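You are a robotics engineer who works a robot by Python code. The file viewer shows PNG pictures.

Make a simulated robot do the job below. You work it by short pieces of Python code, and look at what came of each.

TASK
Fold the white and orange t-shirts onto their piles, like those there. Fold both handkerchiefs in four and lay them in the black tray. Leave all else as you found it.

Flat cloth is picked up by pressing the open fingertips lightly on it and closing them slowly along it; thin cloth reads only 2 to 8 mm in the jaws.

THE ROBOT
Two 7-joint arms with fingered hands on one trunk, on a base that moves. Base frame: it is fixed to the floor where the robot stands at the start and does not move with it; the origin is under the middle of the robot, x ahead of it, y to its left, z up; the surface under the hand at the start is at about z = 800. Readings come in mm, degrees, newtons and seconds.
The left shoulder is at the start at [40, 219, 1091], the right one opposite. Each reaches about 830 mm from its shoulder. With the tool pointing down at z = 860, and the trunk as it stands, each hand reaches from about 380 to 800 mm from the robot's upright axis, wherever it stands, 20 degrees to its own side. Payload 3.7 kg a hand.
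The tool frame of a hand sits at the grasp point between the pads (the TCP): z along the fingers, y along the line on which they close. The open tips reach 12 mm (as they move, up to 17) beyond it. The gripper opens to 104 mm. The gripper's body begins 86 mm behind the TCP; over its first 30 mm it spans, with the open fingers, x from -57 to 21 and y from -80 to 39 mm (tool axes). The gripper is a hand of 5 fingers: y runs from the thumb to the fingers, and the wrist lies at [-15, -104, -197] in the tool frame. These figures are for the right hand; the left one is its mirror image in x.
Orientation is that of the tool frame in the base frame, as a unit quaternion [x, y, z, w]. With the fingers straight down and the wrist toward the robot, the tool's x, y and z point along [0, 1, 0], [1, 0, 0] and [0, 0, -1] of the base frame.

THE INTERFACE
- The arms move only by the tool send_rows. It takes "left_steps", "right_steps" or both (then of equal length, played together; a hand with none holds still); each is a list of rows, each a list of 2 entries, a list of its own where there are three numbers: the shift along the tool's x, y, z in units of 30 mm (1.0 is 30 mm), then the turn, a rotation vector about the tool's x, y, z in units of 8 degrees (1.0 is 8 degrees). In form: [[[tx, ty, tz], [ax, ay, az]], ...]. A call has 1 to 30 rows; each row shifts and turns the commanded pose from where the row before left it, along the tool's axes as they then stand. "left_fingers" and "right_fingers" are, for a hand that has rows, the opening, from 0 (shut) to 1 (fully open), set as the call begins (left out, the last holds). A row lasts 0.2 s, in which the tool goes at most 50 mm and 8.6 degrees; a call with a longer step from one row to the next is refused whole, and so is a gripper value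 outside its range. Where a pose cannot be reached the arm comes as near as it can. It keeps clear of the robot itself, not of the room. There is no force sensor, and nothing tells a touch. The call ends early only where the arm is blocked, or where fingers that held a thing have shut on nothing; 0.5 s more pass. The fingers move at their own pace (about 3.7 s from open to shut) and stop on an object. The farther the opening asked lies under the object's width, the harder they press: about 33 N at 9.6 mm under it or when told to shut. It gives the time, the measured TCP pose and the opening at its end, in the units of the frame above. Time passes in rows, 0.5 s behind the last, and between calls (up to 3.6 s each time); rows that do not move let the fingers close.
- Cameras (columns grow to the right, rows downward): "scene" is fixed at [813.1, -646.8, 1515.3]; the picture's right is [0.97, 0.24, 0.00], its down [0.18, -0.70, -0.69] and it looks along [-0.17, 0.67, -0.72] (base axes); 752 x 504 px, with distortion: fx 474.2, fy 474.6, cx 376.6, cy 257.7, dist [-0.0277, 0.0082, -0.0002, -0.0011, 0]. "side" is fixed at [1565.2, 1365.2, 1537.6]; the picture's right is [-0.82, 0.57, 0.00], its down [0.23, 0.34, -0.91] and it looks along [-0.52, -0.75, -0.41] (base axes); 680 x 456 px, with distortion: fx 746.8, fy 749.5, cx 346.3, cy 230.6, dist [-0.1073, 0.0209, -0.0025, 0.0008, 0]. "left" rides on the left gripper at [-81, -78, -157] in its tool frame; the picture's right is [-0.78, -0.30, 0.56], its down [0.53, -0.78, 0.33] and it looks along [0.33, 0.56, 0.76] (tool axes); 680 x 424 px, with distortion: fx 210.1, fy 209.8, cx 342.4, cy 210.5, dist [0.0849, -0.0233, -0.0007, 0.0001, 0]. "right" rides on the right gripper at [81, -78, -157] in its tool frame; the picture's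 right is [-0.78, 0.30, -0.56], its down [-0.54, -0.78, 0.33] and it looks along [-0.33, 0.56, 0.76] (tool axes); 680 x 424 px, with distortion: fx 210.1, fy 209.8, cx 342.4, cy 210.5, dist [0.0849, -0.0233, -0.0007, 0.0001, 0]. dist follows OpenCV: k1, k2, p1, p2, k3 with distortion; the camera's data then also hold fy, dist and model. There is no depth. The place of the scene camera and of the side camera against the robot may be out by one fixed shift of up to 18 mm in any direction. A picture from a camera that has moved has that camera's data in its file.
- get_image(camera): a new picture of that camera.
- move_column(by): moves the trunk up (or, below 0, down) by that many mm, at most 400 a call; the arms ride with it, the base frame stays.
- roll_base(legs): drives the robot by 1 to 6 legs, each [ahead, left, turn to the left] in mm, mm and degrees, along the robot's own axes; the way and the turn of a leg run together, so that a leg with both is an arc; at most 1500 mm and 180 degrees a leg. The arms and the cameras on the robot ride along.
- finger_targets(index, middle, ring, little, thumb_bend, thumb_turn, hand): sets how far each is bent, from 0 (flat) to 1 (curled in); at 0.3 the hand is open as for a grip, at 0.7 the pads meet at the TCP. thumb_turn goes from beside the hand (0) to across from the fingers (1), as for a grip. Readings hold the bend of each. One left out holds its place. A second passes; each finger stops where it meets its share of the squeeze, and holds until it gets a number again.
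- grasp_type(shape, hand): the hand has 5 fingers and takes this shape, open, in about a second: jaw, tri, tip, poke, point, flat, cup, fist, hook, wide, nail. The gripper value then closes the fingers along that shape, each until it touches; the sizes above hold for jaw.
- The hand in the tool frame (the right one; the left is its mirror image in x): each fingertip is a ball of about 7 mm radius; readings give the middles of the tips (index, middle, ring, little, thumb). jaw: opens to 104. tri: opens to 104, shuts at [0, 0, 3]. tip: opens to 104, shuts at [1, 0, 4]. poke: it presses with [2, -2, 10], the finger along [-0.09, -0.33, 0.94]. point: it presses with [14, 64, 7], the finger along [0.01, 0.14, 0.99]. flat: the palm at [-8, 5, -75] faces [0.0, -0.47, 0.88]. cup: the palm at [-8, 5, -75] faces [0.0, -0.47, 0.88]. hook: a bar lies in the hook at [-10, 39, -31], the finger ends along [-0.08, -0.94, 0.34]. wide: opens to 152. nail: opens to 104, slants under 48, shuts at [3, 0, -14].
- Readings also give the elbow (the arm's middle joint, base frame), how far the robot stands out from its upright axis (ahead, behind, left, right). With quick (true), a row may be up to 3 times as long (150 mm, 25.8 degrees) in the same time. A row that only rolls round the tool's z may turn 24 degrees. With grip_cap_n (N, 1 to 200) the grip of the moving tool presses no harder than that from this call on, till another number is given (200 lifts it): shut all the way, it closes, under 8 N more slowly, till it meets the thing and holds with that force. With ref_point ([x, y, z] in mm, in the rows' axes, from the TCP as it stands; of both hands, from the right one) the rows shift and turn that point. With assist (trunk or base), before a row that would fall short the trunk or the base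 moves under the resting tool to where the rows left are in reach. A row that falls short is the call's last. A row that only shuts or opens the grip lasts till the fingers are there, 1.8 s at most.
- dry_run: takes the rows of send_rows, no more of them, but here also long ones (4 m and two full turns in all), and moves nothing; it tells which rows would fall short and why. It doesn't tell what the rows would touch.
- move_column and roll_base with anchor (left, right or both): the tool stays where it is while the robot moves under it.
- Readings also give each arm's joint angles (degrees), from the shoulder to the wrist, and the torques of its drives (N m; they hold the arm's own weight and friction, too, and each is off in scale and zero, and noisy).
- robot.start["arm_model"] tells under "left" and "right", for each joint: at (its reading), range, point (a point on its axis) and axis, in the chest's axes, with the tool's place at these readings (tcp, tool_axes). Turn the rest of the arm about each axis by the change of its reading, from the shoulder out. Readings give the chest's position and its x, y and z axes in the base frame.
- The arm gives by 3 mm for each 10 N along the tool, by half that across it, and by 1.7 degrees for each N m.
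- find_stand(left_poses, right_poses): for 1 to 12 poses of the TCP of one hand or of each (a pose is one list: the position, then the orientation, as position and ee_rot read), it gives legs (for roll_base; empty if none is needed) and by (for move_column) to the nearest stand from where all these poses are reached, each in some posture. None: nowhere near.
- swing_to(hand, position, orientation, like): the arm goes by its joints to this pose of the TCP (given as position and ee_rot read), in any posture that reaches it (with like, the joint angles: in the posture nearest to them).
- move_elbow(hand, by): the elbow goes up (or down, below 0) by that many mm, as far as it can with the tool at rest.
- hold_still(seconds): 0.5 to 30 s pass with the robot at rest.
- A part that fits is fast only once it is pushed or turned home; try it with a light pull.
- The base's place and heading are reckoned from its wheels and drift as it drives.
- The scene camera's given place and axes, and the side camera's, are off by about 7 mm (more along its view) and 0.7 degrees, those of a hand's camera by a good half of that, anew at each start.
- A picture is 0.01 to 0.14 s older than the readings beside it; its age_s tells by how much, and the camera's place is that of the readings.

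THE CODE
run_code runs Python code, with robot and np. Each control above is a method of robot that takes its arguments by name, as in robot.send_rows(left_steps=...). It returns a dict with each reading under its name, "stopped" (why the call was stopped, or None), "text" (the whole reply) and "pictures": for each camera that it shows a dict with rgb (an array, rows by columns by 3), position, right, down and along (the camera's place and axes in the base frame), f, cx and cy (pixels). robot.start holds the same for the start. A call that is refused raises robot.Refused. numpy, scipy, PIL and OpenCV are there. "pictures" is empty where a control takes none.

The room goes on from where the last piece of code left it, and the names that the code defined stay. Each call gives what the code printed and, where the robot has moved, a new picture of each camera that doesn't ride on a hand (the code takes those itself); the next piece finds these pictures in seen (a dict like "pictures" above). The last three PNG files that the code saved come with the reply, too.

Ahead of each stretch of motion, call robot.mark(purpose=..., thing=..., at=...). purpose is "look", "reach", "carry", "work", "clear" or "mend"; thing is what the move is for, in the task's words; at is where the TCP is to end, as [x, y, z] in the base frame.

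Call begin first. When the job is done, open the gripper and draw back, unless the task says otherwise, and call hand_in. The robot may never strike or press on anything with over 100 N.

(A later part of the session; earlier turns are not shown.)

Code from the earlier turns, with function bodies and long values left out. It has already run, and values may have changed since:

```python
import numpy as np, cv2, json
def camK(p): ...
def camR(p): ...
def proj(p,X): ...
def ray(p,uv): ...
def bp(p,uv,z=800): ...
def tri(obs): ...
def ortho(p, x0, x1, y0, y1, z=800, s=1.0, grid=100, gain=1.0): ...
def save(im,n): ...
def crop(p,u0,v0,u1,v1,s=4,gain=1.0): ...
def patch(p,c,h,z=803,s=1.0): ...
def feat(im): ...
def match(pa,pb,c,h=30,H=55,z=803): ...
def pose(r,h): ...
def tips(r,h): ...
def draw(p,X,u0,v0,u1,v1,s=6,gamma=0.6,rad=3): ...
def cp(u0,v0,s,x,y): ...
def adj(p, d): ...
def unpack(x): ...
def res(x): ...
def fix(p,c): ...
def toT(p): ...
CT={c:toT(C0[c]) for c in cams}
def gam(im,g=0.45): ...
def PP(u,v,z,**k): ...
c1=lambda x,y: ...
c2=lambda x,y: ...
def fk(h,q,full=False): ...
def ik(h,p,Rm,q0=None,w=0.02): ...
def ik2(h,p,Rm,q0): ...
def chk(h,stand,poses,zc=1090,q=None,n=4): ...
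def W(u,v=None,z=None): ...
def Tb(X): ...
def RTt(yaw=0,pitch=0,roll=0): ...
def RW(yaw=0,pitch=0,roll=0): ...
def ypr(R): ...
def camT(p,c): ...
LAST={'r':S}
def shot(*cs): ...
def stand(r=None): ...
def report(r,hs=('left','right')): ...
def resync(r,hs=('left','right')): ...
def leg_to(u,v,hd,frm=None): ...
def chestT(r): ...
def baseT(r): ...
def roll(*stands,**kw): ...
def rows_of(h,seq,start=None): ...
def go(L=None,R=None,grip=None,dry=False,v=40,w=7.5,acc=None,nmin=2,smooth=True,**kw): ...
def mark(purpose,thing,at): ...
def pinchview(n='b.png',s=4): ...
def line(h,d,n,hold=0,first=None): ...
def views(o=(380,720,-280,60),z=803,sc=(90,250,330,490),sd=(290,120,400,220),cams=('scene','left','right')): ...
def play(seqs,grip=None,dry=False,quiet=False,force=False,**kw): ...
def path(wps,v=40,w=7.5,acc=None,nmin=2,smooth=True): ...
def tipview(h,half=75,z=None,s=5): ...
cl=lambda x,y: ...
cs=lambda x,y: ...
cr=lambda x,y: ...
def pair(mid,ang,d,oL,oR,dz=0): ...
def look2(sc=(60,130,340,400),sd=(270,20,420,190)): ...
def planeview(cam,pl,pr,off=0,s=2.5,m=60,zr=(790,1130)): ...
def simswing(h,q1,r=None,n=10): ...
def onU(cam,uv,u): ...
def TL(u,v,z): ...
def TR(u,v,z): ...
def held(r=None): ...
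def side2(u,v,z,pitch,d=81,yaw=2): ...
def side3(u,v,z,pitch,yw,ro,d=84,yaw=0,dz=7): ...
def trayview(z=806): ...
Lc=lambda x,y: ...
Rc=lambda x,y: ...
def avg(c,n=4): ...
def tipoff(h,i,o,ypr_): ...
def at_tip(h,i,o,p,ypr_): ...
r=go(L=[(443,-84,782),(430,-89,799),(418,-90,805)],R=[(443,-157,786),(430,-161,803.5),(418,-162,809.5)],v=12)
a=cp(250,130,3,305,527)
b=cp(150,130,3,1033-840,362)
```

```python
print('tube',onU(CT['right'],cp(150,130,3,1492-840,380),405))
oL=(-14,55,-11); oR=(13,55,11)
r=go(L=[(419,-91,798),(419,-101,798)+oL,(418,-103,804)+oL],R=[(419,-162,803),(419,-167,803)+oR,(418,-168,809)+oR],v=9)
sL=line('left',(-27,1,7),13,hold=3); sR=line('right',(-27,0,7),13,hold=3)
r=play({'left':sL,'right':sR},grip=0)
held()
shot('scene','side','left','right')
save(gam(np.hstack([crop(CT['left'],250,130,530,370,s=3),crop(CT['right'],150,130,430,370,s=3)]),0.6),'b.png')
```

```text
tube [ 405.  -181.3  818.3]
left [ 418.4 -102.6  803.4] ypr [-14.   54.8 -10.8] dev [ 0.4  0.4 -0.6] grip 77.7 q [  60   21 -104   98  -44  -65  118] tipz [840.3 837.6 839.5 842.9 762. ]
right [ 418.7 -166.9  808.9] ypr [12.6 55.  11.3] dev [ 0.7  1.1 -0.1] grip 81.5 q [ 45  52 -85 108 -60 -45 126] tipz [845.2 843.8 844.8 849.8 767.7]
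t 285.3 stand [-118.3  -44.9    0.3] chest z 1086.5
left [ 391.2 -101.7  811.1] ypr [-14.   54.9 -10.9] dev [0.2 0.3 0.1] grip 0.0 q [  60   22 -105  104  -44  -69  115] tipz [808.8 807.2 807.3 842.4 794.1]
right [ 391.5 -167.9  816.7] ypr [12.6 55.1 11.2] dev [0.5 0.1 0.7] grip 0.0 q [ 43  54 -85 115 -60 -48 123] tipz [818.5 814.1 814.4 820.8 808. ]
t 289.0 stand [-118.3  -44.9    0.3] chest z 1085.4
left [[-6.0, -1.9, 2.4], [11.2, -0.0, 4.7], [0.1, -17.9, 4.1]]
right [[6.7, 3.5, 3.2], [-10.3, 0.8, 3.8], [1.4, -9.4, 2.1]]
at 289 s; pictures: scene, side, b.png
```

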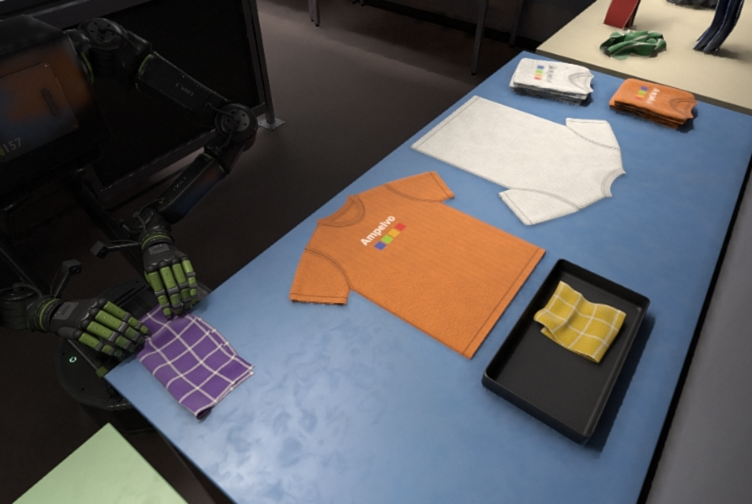

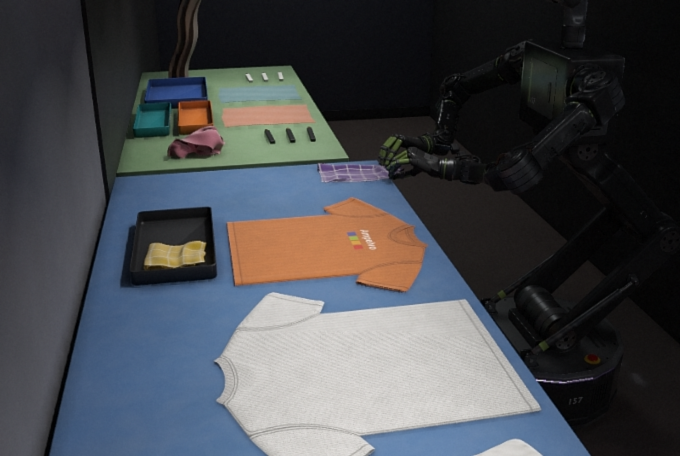

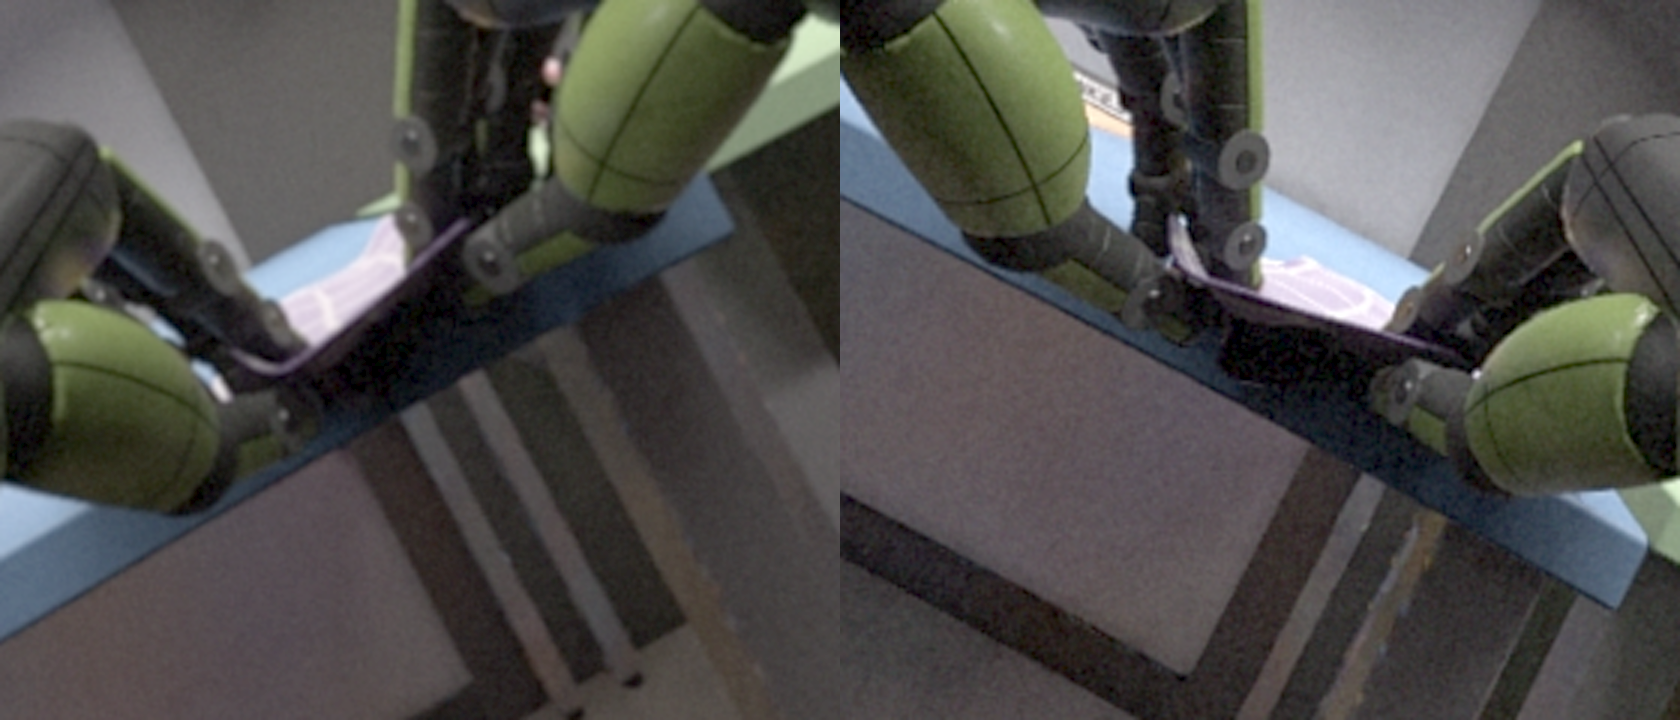

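```python
avg('left',5); avg('right',5); avg('scene',3)
save(gam(np.hstack([crop(CT['left'],305,185,445,290,s=6),crop(CT['right'],235,185,375,290,s=6)]),0.38),'b.png')
save(np.hstack([ortho(CT[c],340,640,-230,-30,z=803,s=2.9,grid=10) for c in ('scene',)]),'c.png')
```

```text
at 290 s; pictures: b.png, c.png
```

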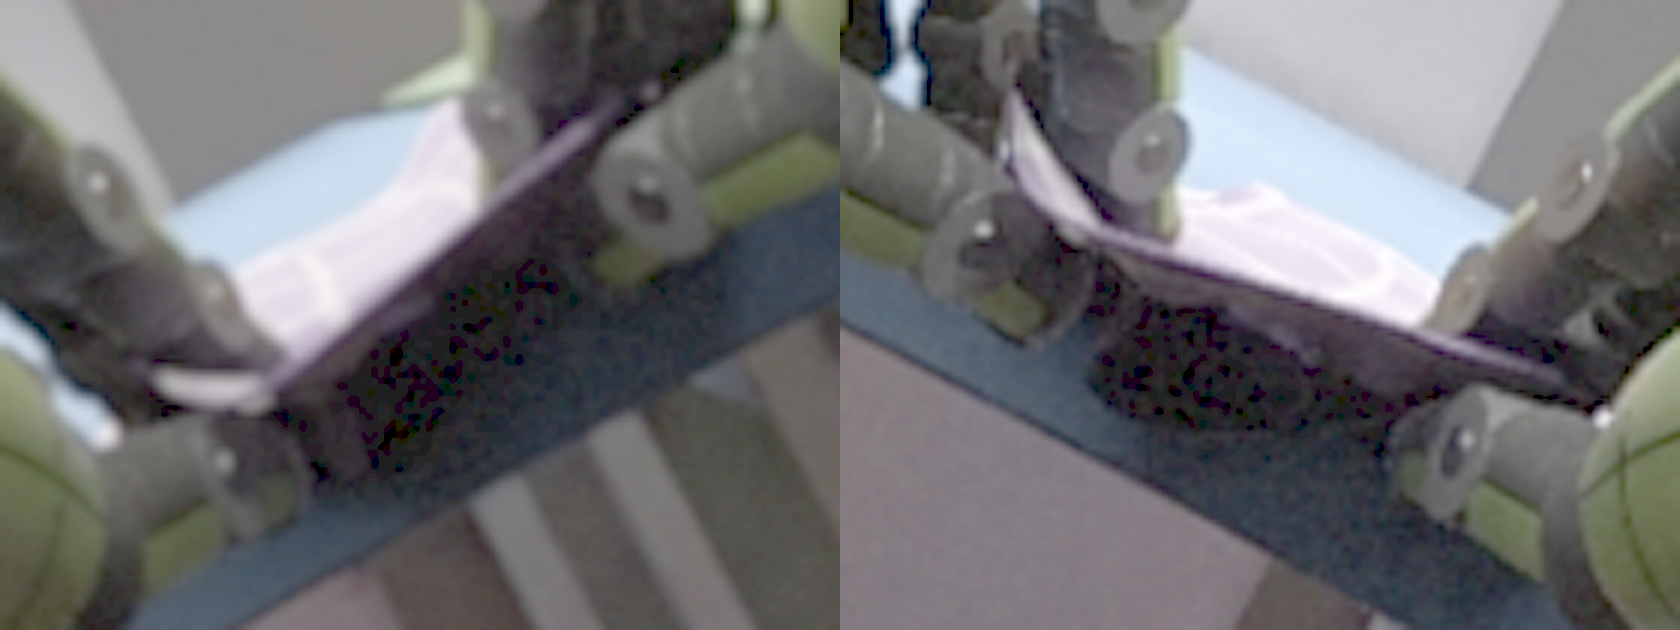

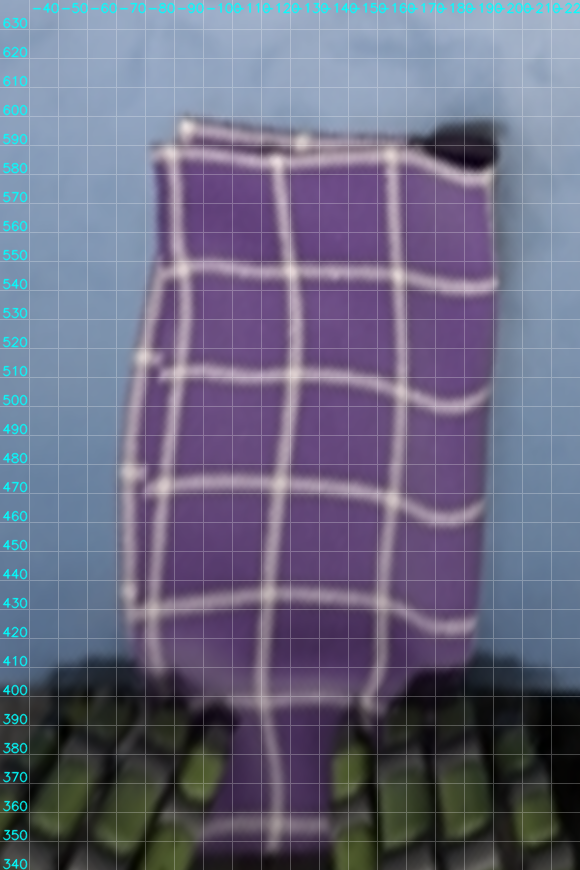

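```python
def side4(u,v,z,pitch,yw,ro,d=67,yaw=0,dz=5): return side3(u,v,z,pitch,yw,ro,d,yaw,dz)
ws=[side4(392,-135,840,52,14,11),side4(410,-135,890,42,15,12)]
mark('carry','purple handkerchief',ws[-1][0])
r=go(L=[w[0] for w in ws],R=[w[1] for w in ws],v=25)
held(); avg('left',2); avg('right',2); avg('side',3); avg('scene',2)
save(gam(np.hstack([crop(CT['left'],280,150,520,390,s=3.5),crop(CT['right'],160,150,400,390,s=3.5)]),0.5),'b.png')
save(gam(np.hstack([crop(CT['side'],320,110,430,200,s=8),crop(CT['scene'],110,260,280,440,s=4)]),0.6),'a.png')
```

```text
left [ 409.8 -100.5  887.9] ypr [-15.2  42.1 -11.8] dev [-0.2  1.   0.4] grip 0.0 q [ 75  26 -98 113 -11 -64 103] tipz [886.8 882.2 883.1 891.3 877.1]
right [ 410.4 -167.8  892.7] ypr [15.  42.2 12.2] dev [0.4 0.7 0.2] grip 0.0 q [ 66  60 -88 123 -15 -40 101] tipz [893.8 888.  889.2 896.4 885.3]
t 292.0 stand [-118.3  -44.9    0.3] chest z 1085.5
left [[-6.1, 0.9, 3.6], [12.6, -1.7, 3.6], [0.2, -11.6, 4.1]]
right [[6.7, 3.5, 3.2], [-11.2, 0.2, 4.2], [0.4, -7.7, 3.1]]
at 292 s; pictures: scene, side, b.png, a.png
```

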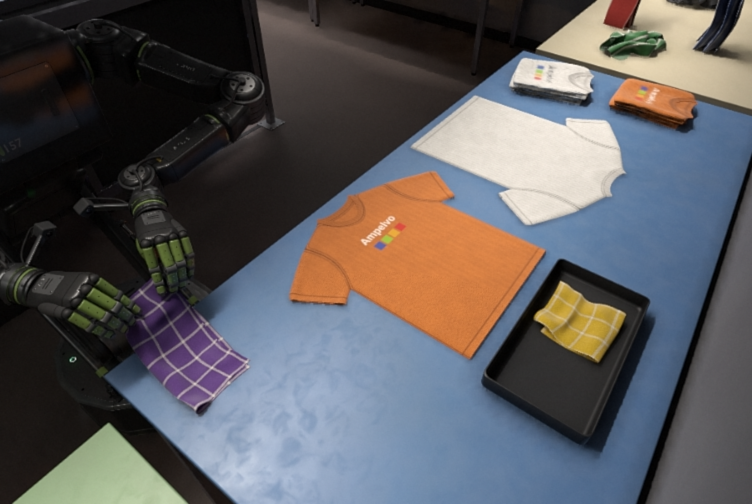

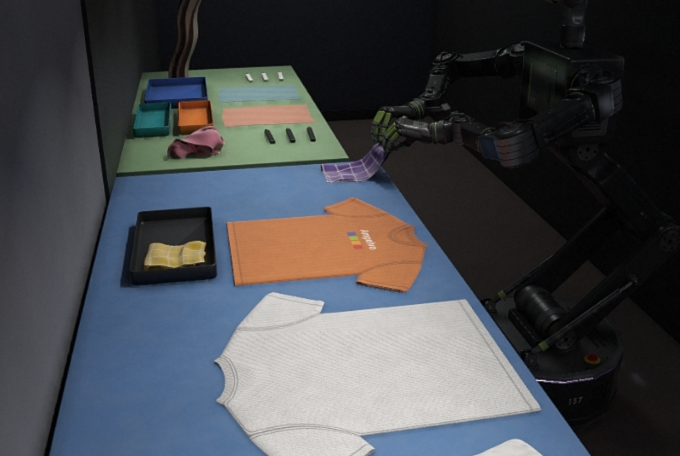

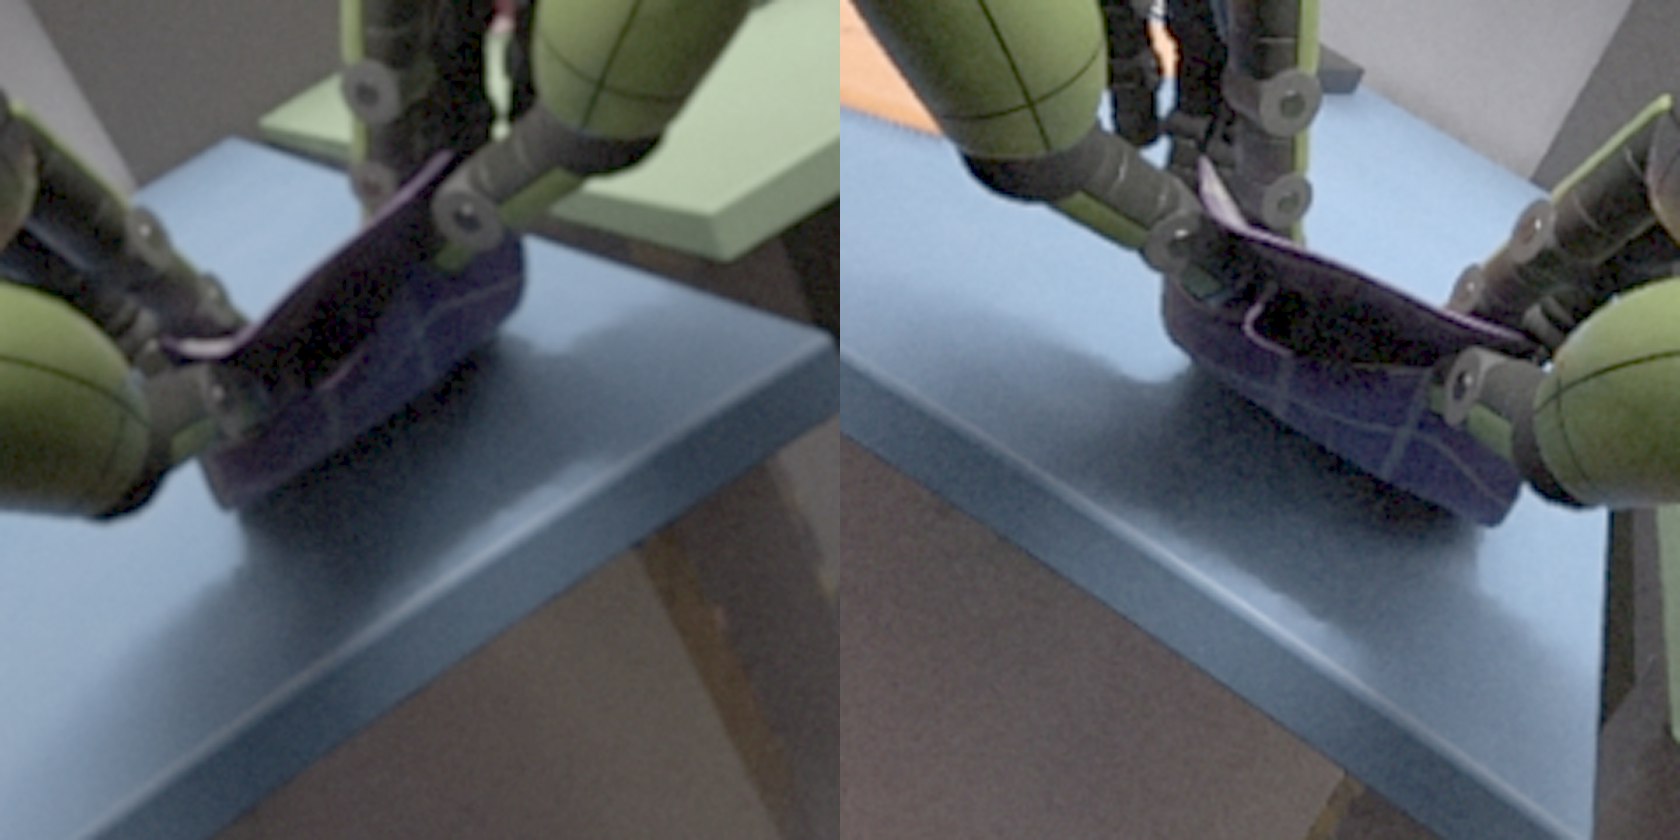

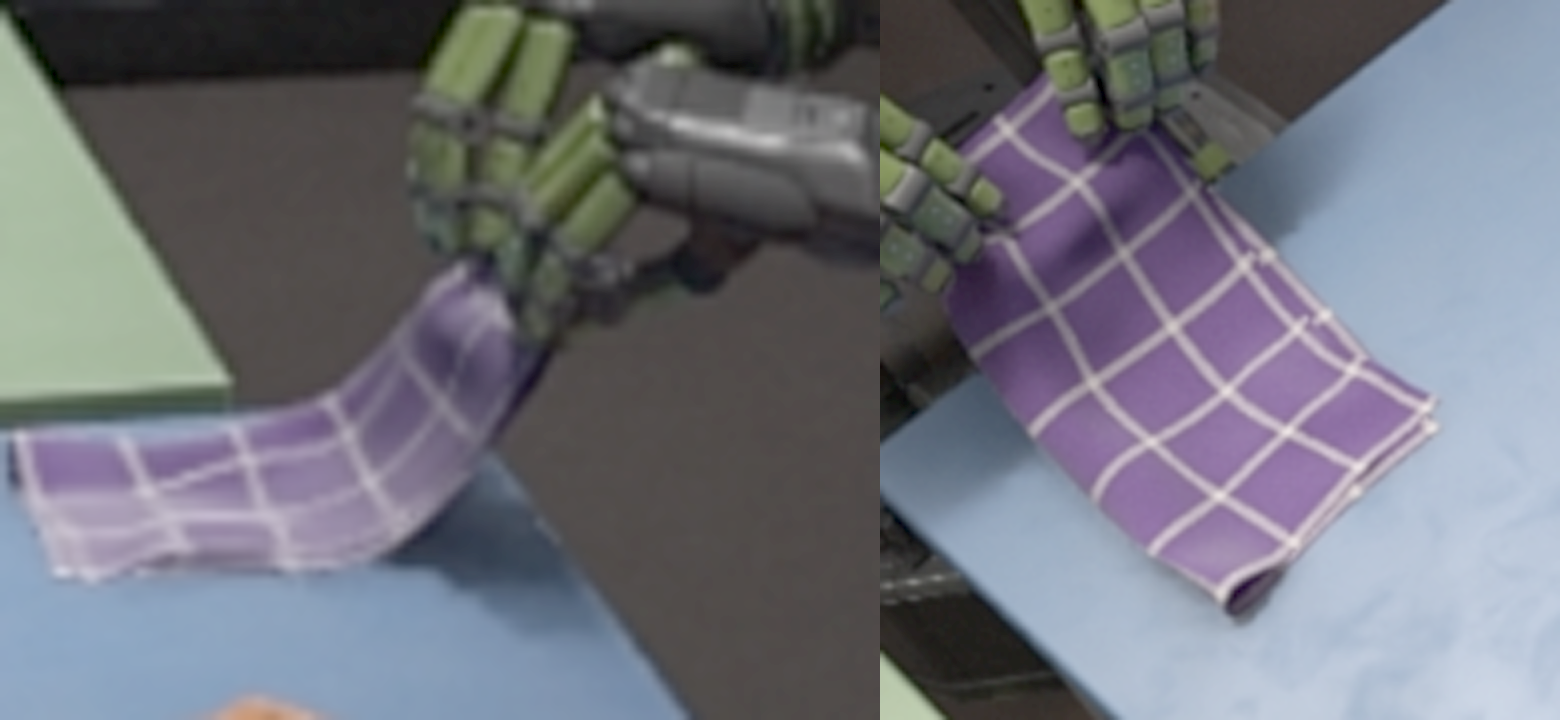

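```python
ws=[side4(450,-128,960,28,16,12),side4(490,-100,1035,18,17,12),side4(520,-50,1075,12,17,12)]
mark('carry','purple handkerchief',(935,235,1072))
r=go(L=[w[0] for w in ws],R=[w[1] for w in ws],v=35)
held()
r=roll((297,205,0))
trayview(z=835)
```

```text
left [ 520.2  -15.3 1073.1] ypr [-16.9  12.1 -12.2] dev [0.2 1.2 0.6] grip 0.0 q [108  25 -90  75  83 -55  42] tipz [1071.1 1066.9 1067.4 1076.2 1068.8]
right [ 520.1  -82.2 1076.7] ypr [17.2 12.2 12.2] dev [ 0.1  1.3 -0.8] grip 0.0 q [112  26 -97  75  89 -50  41] tipz [1074.  1070.4 1071.6 1079.9 1072.8]
t 294.9 stand [-118.3  -44.9    0.3] chest z 1085.8
left [[-6.4, 1.3, 3.8], [11.4, -0.4, 3.9], [0.2, -12.1, 1.8]]
right [[6.4, 3.3, 4.9], [-11.2, 0.2, 4.2], [2.6, -7.5, 3.0]]
left [ 942.8  232.4 1072.7] ypr [-17.2  12.  -12.2] dev [0. 0. 0.] grip 0.0 q [108  25 -90  75  83 -55  42] tipz [1070.7 1066.5 1067.  1075.8 1068.4]
right [ 942.7  165.  1077.1] ypr [16.9 12.1 12.3] dev [0. 0. 0.] grip 0.0 q [112  26 -97  75  89 -51  41] tipz [1074.4 1070.8 1071.9 1080.3 1073.2]
t 298.4 stand [306.2 204.7   0.2] chest z 1085.9
at 299 s; pictures: scene, side, a.png, b.png, c.png
```

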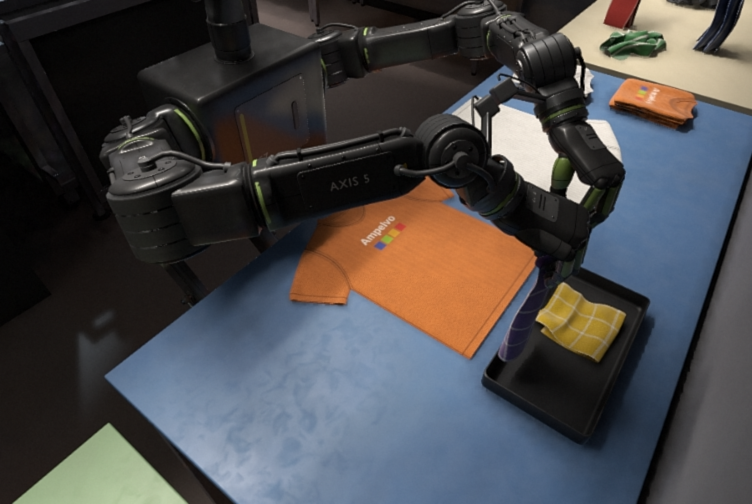

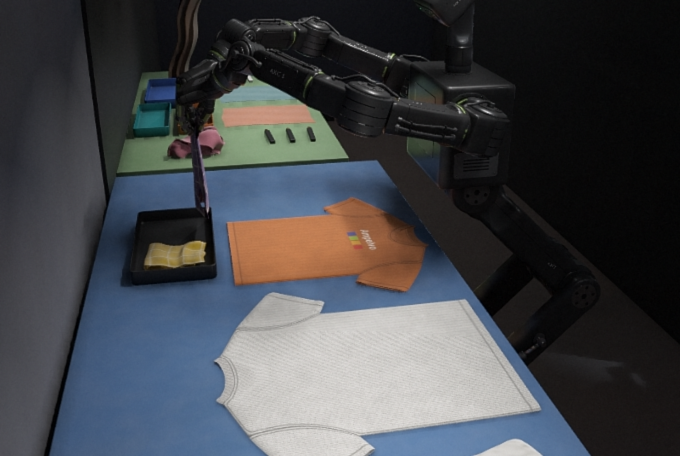

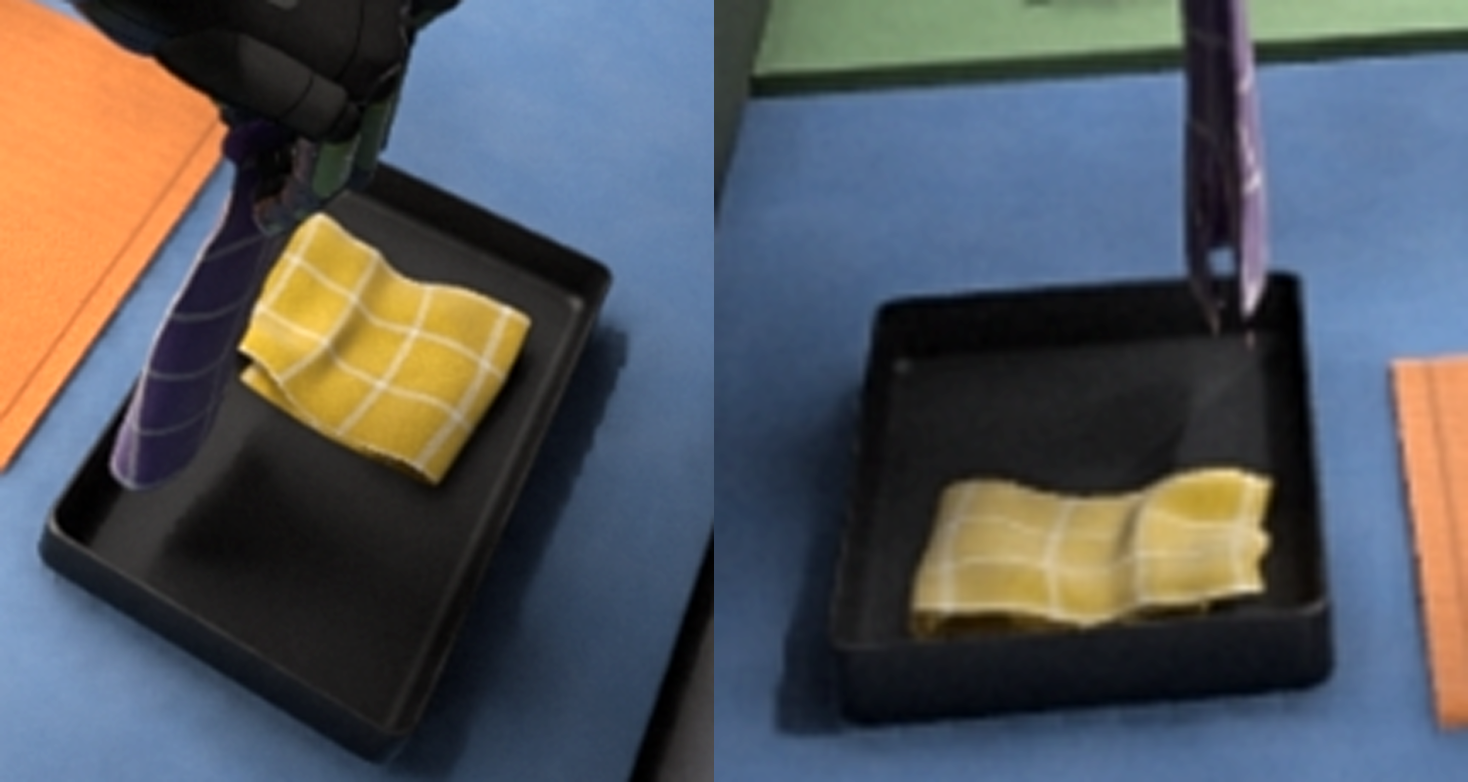

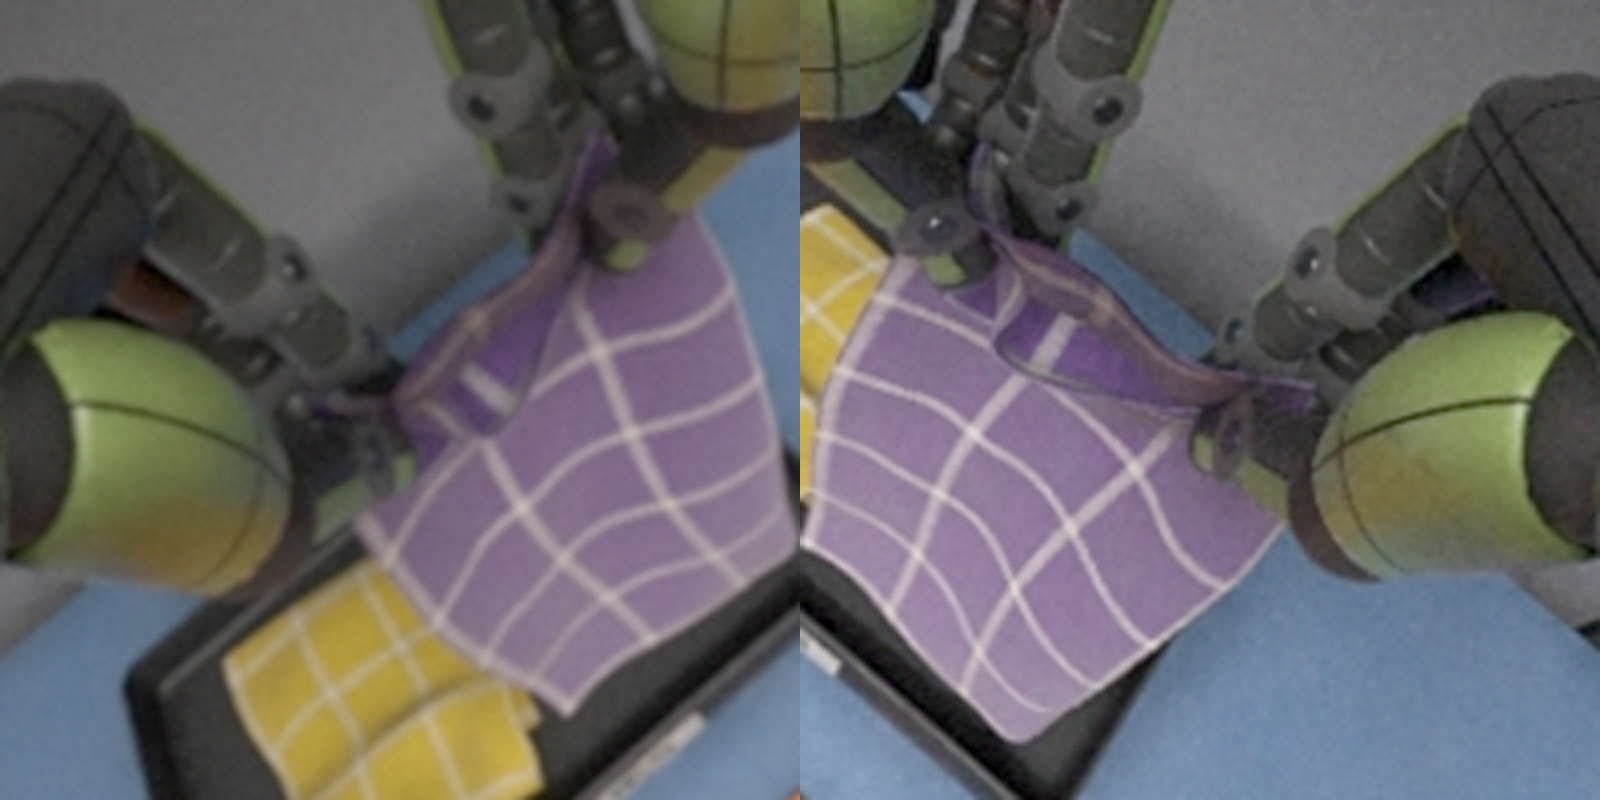

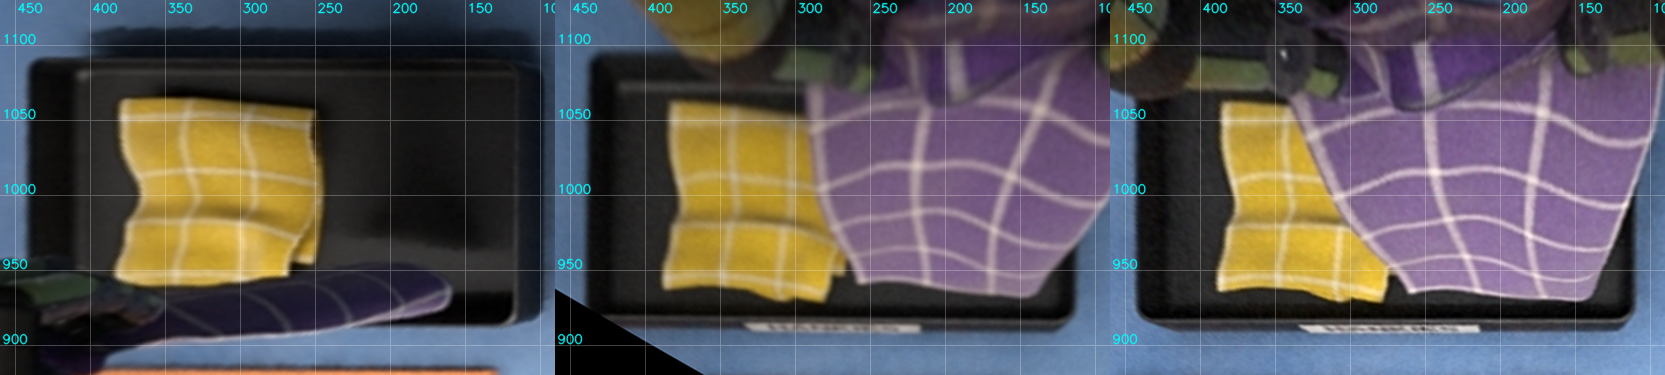

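```python
report(LAST['r']) if False else None
```

```text
at 299 s; pictures: none, as the robot has not moved
```

```python
report(LAST['r']); held(); trayview()
save(np.vstack([CT['scene']['rgb'], cv2.resize(CT['side']['rgb'],(752,504))]),'b.png')
```

```text
left [ 942.8  232.4 1072.7] ypr [-17.2  12.  -12.2] dev [0. 0. 0.] grip 0.0 q [108  25 -90  75  83 -55  42] tipz [1070.7 1066.5 1067.  1075.8 1068.4]
right [ 942.7  165.  1077.1] ypr [16.9 12.1 12.3] dev [0. 0. 0.] grip 0.0 q [112  26 -97  75  89 -51  41] tipz [1074.4 1070.8 1071.9 1080.3 1073.2]
t 298.4 stand [306.2 204.7   0.2] chest z 1085.9
left [[-6.4, 1.3, 3.8], [11.4, -0.4, 3.9], [0.2, -12.1, 1.8]]
right [[6.4, 3.3, 4.9], [-11.2, 0.2, 4.2], [2.6, -7.5, 3.0]]
at 299 s; pictures: a.png, c.png, b.png
```

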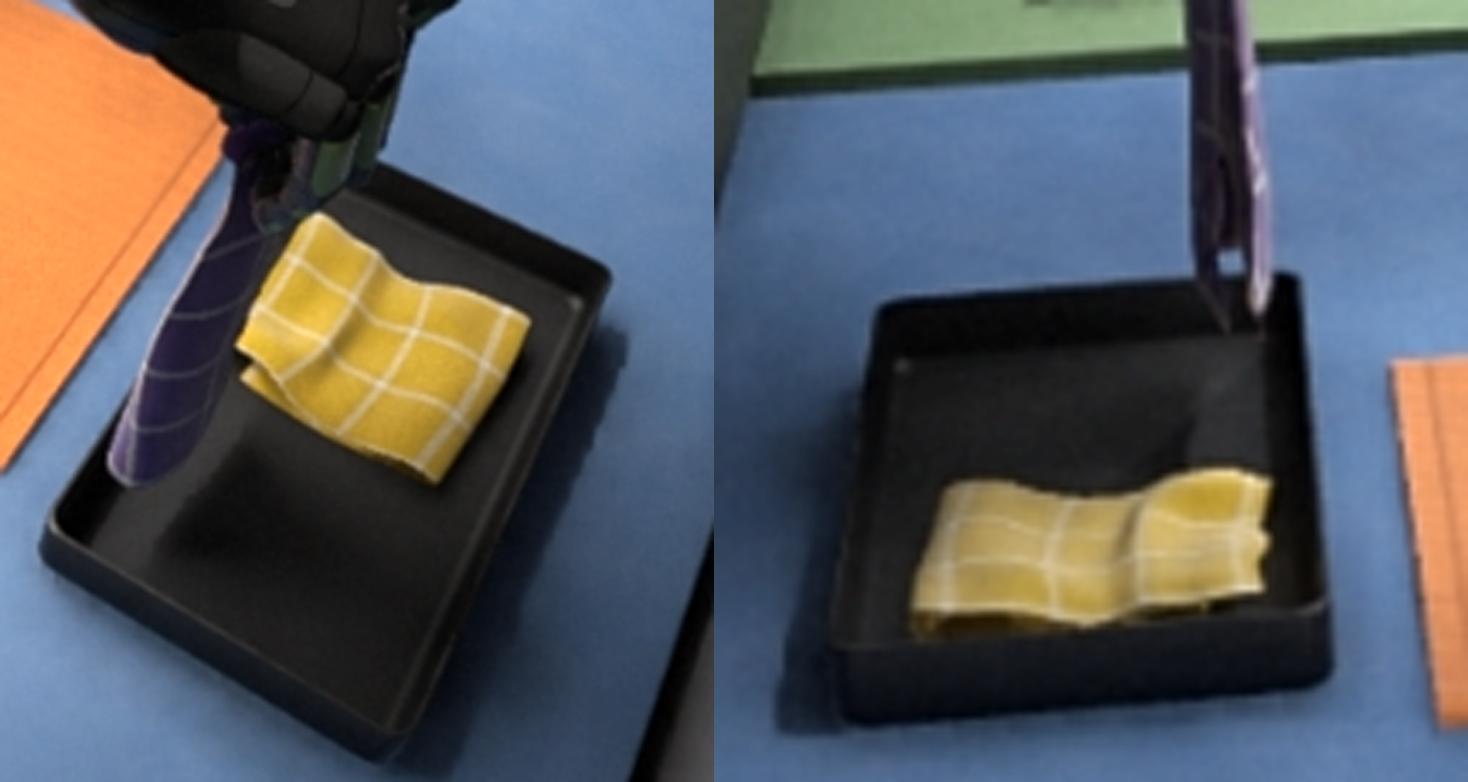

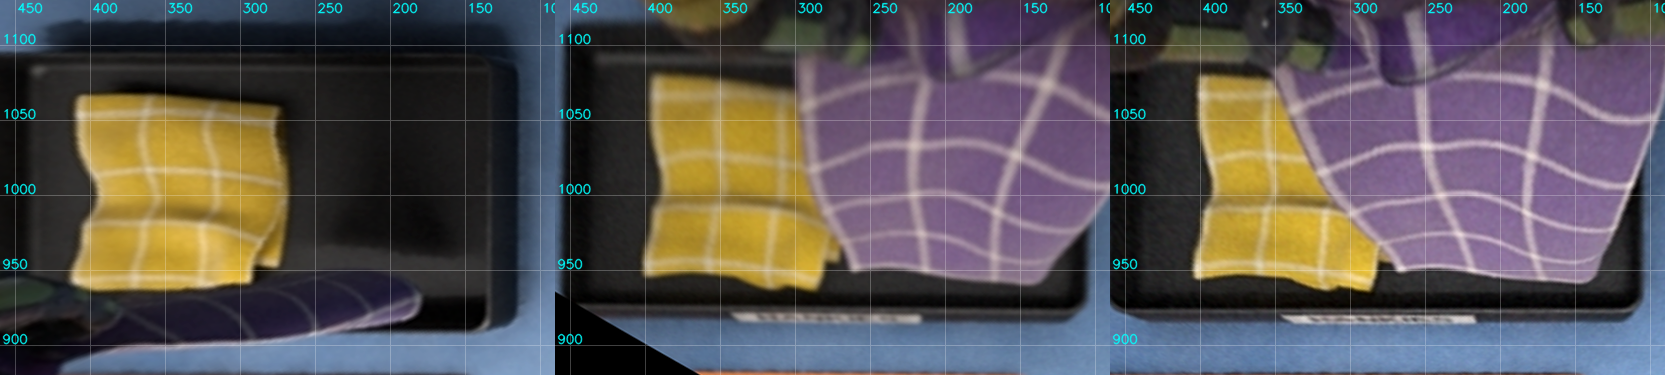

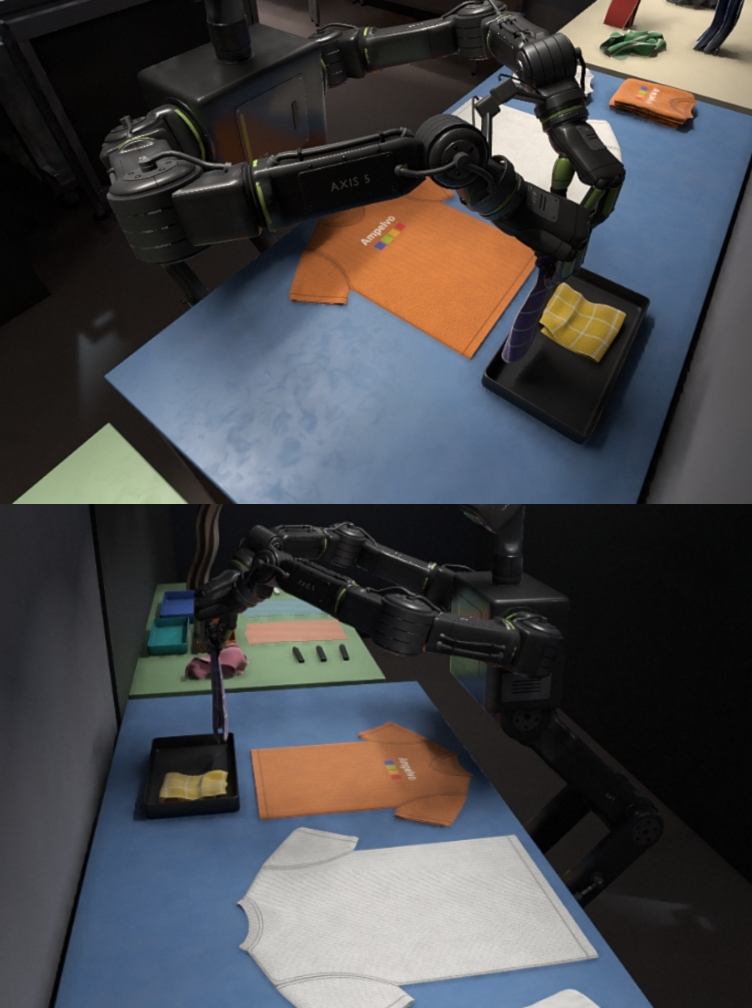

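```python
wp=[side4(938,199,1032,12,17,12),side4(948,199,1011,13,17,12),side4(978,199,1000,15,17,12),side4(1008,199,986,18,17,12)]
mark('work','purple handkerchief',wp[-1][0])
r=go(L=[w[0] for w in wp],R=[w[1] for w in wp],v=16)
trayview()
```

```text
left [1007.9  232.3  983.7] ypr [-16.9  18.2 -12. ] dev [-0.1 -0.2  0.2] grip 0.0 q [ 96  21 -92  65  74 -39  39] tipz [981.8 977.7 978.1 987.1 978.2]
right [1007.6  165.4  988.8] ypr [17.1 18.2 11.8] dev [-0.4 -0.1  0.3] grip 0.0 q [101  22 -99  66  81 -35  38] tipz [986.5 982.8 984.  992.5 984.2]
t 302.1 stand [306.2 204.7   0.2] chest z 1085.1
at 302 s; pictures: scene, side, a.png, b.png, c.png
```

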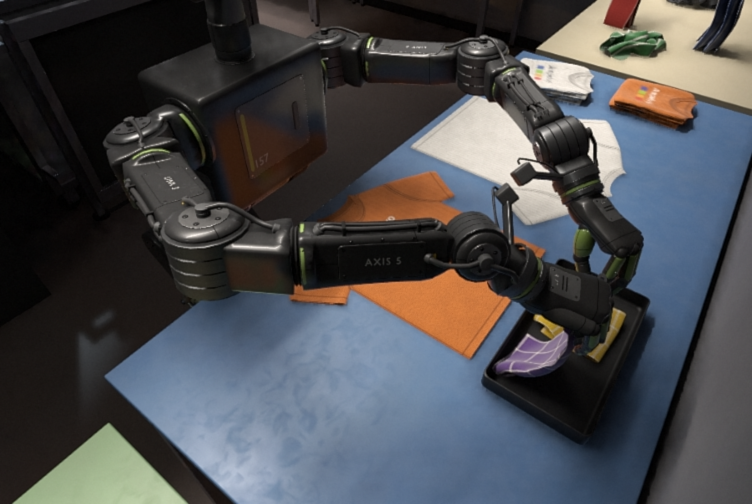

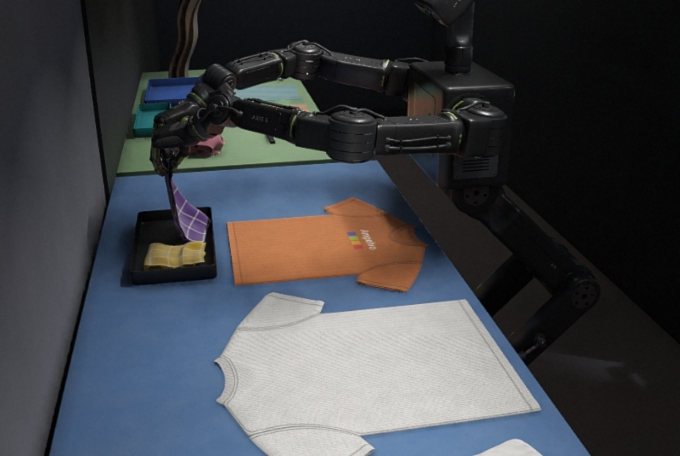

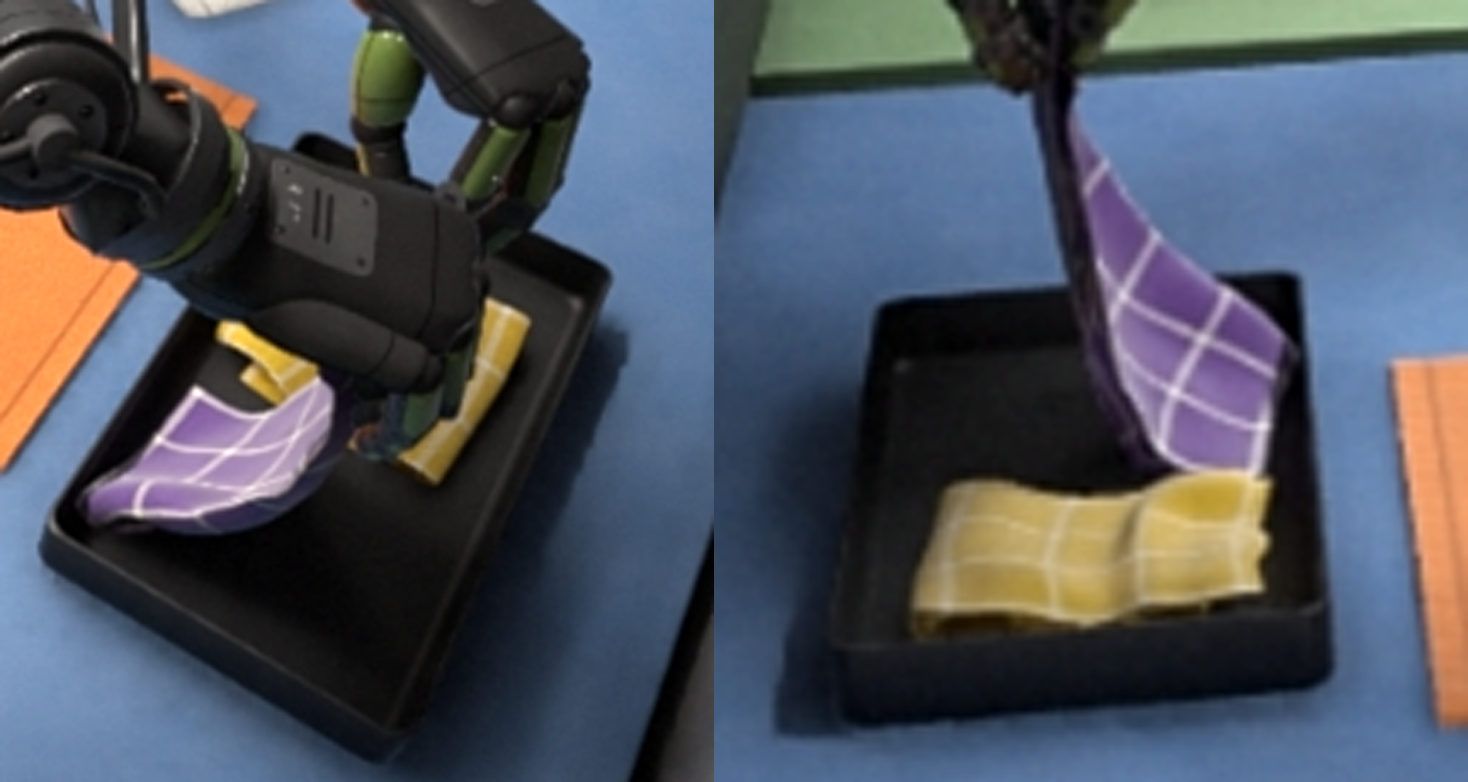

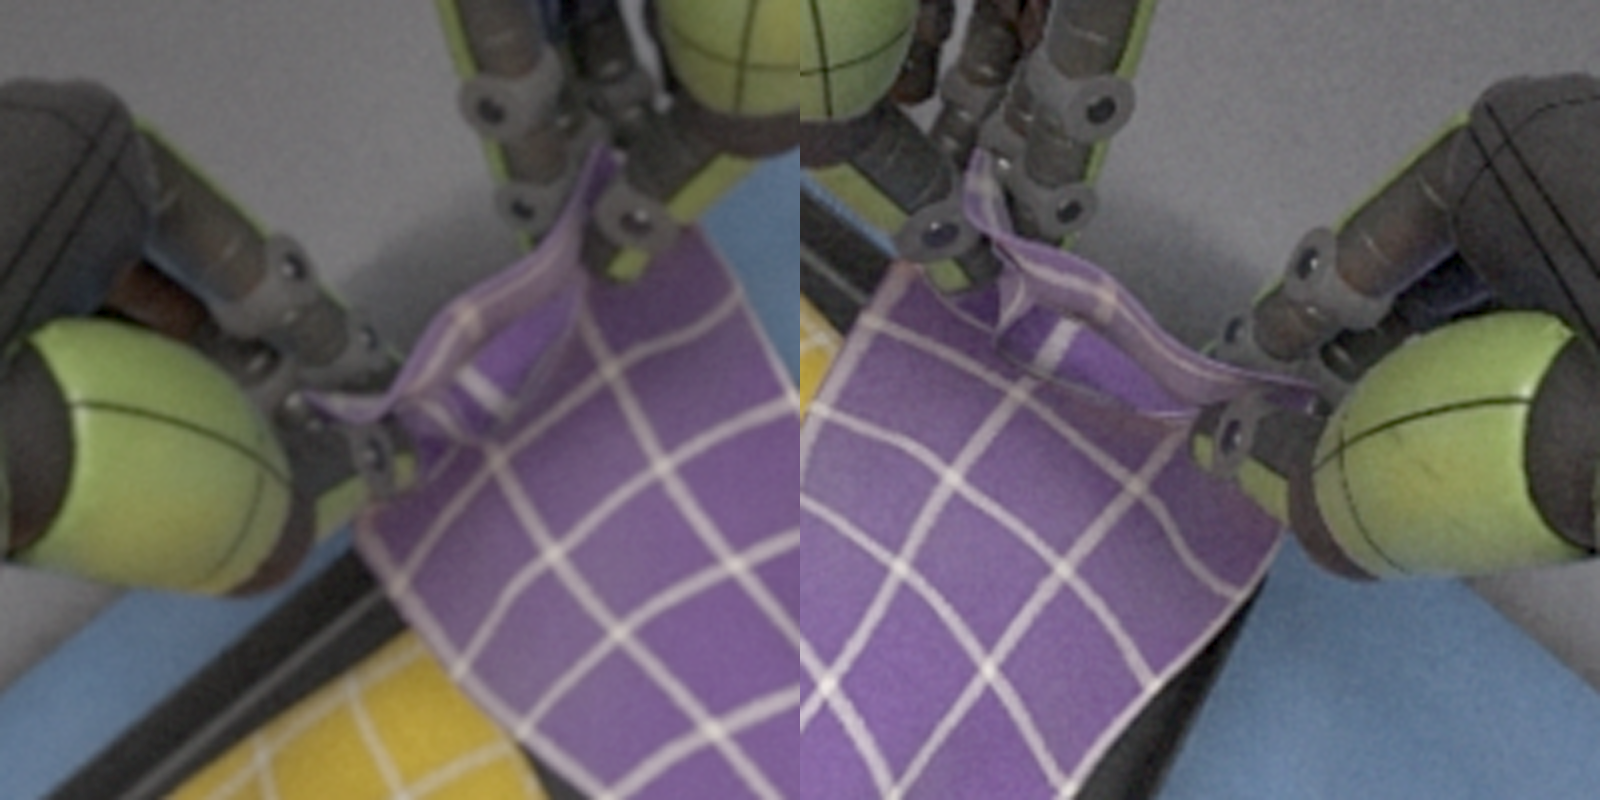

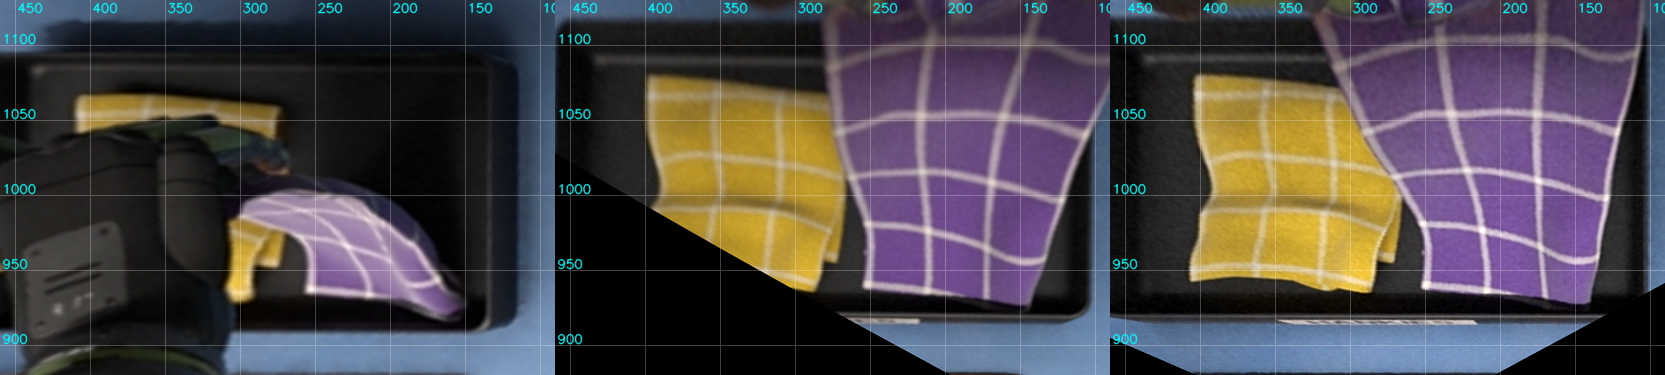

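```python
wp=[side4(1030,199,974,20,17,12),side4(1052,199,946,23,17,12),side4(1068,199,905,25,17,12)]
mark('work','purple handkerchief',wp[-1][0])
r=go(L=[w[0] for w in wp],R=[w[1] for w in wp],v=18)
trayview()
```

```text
left [1068.5  232.3  902.9] ypr [-16.8  25.2 -12.1] dev [ 0.5 -0.2  0.4] grip 0.0 q [ 85  13 -92  45  77 -22  25] tipz [901.3 897.1 897.4 906.2 896.1]
right [1067.8  165.9  908.4] ypr [17. 25. 12.] dev [-0.2  0.4  0.9] grip 0.0 q [ 88  15 -98  46  84 -20  24] tipz [906.7 902.7 903.9 912.1 903.1]
t 304.7 stand [306.2 204.7   0.2] chest z 1084.8
at 305 s; pictures: scene, side, a.png, b.png, c.png
```

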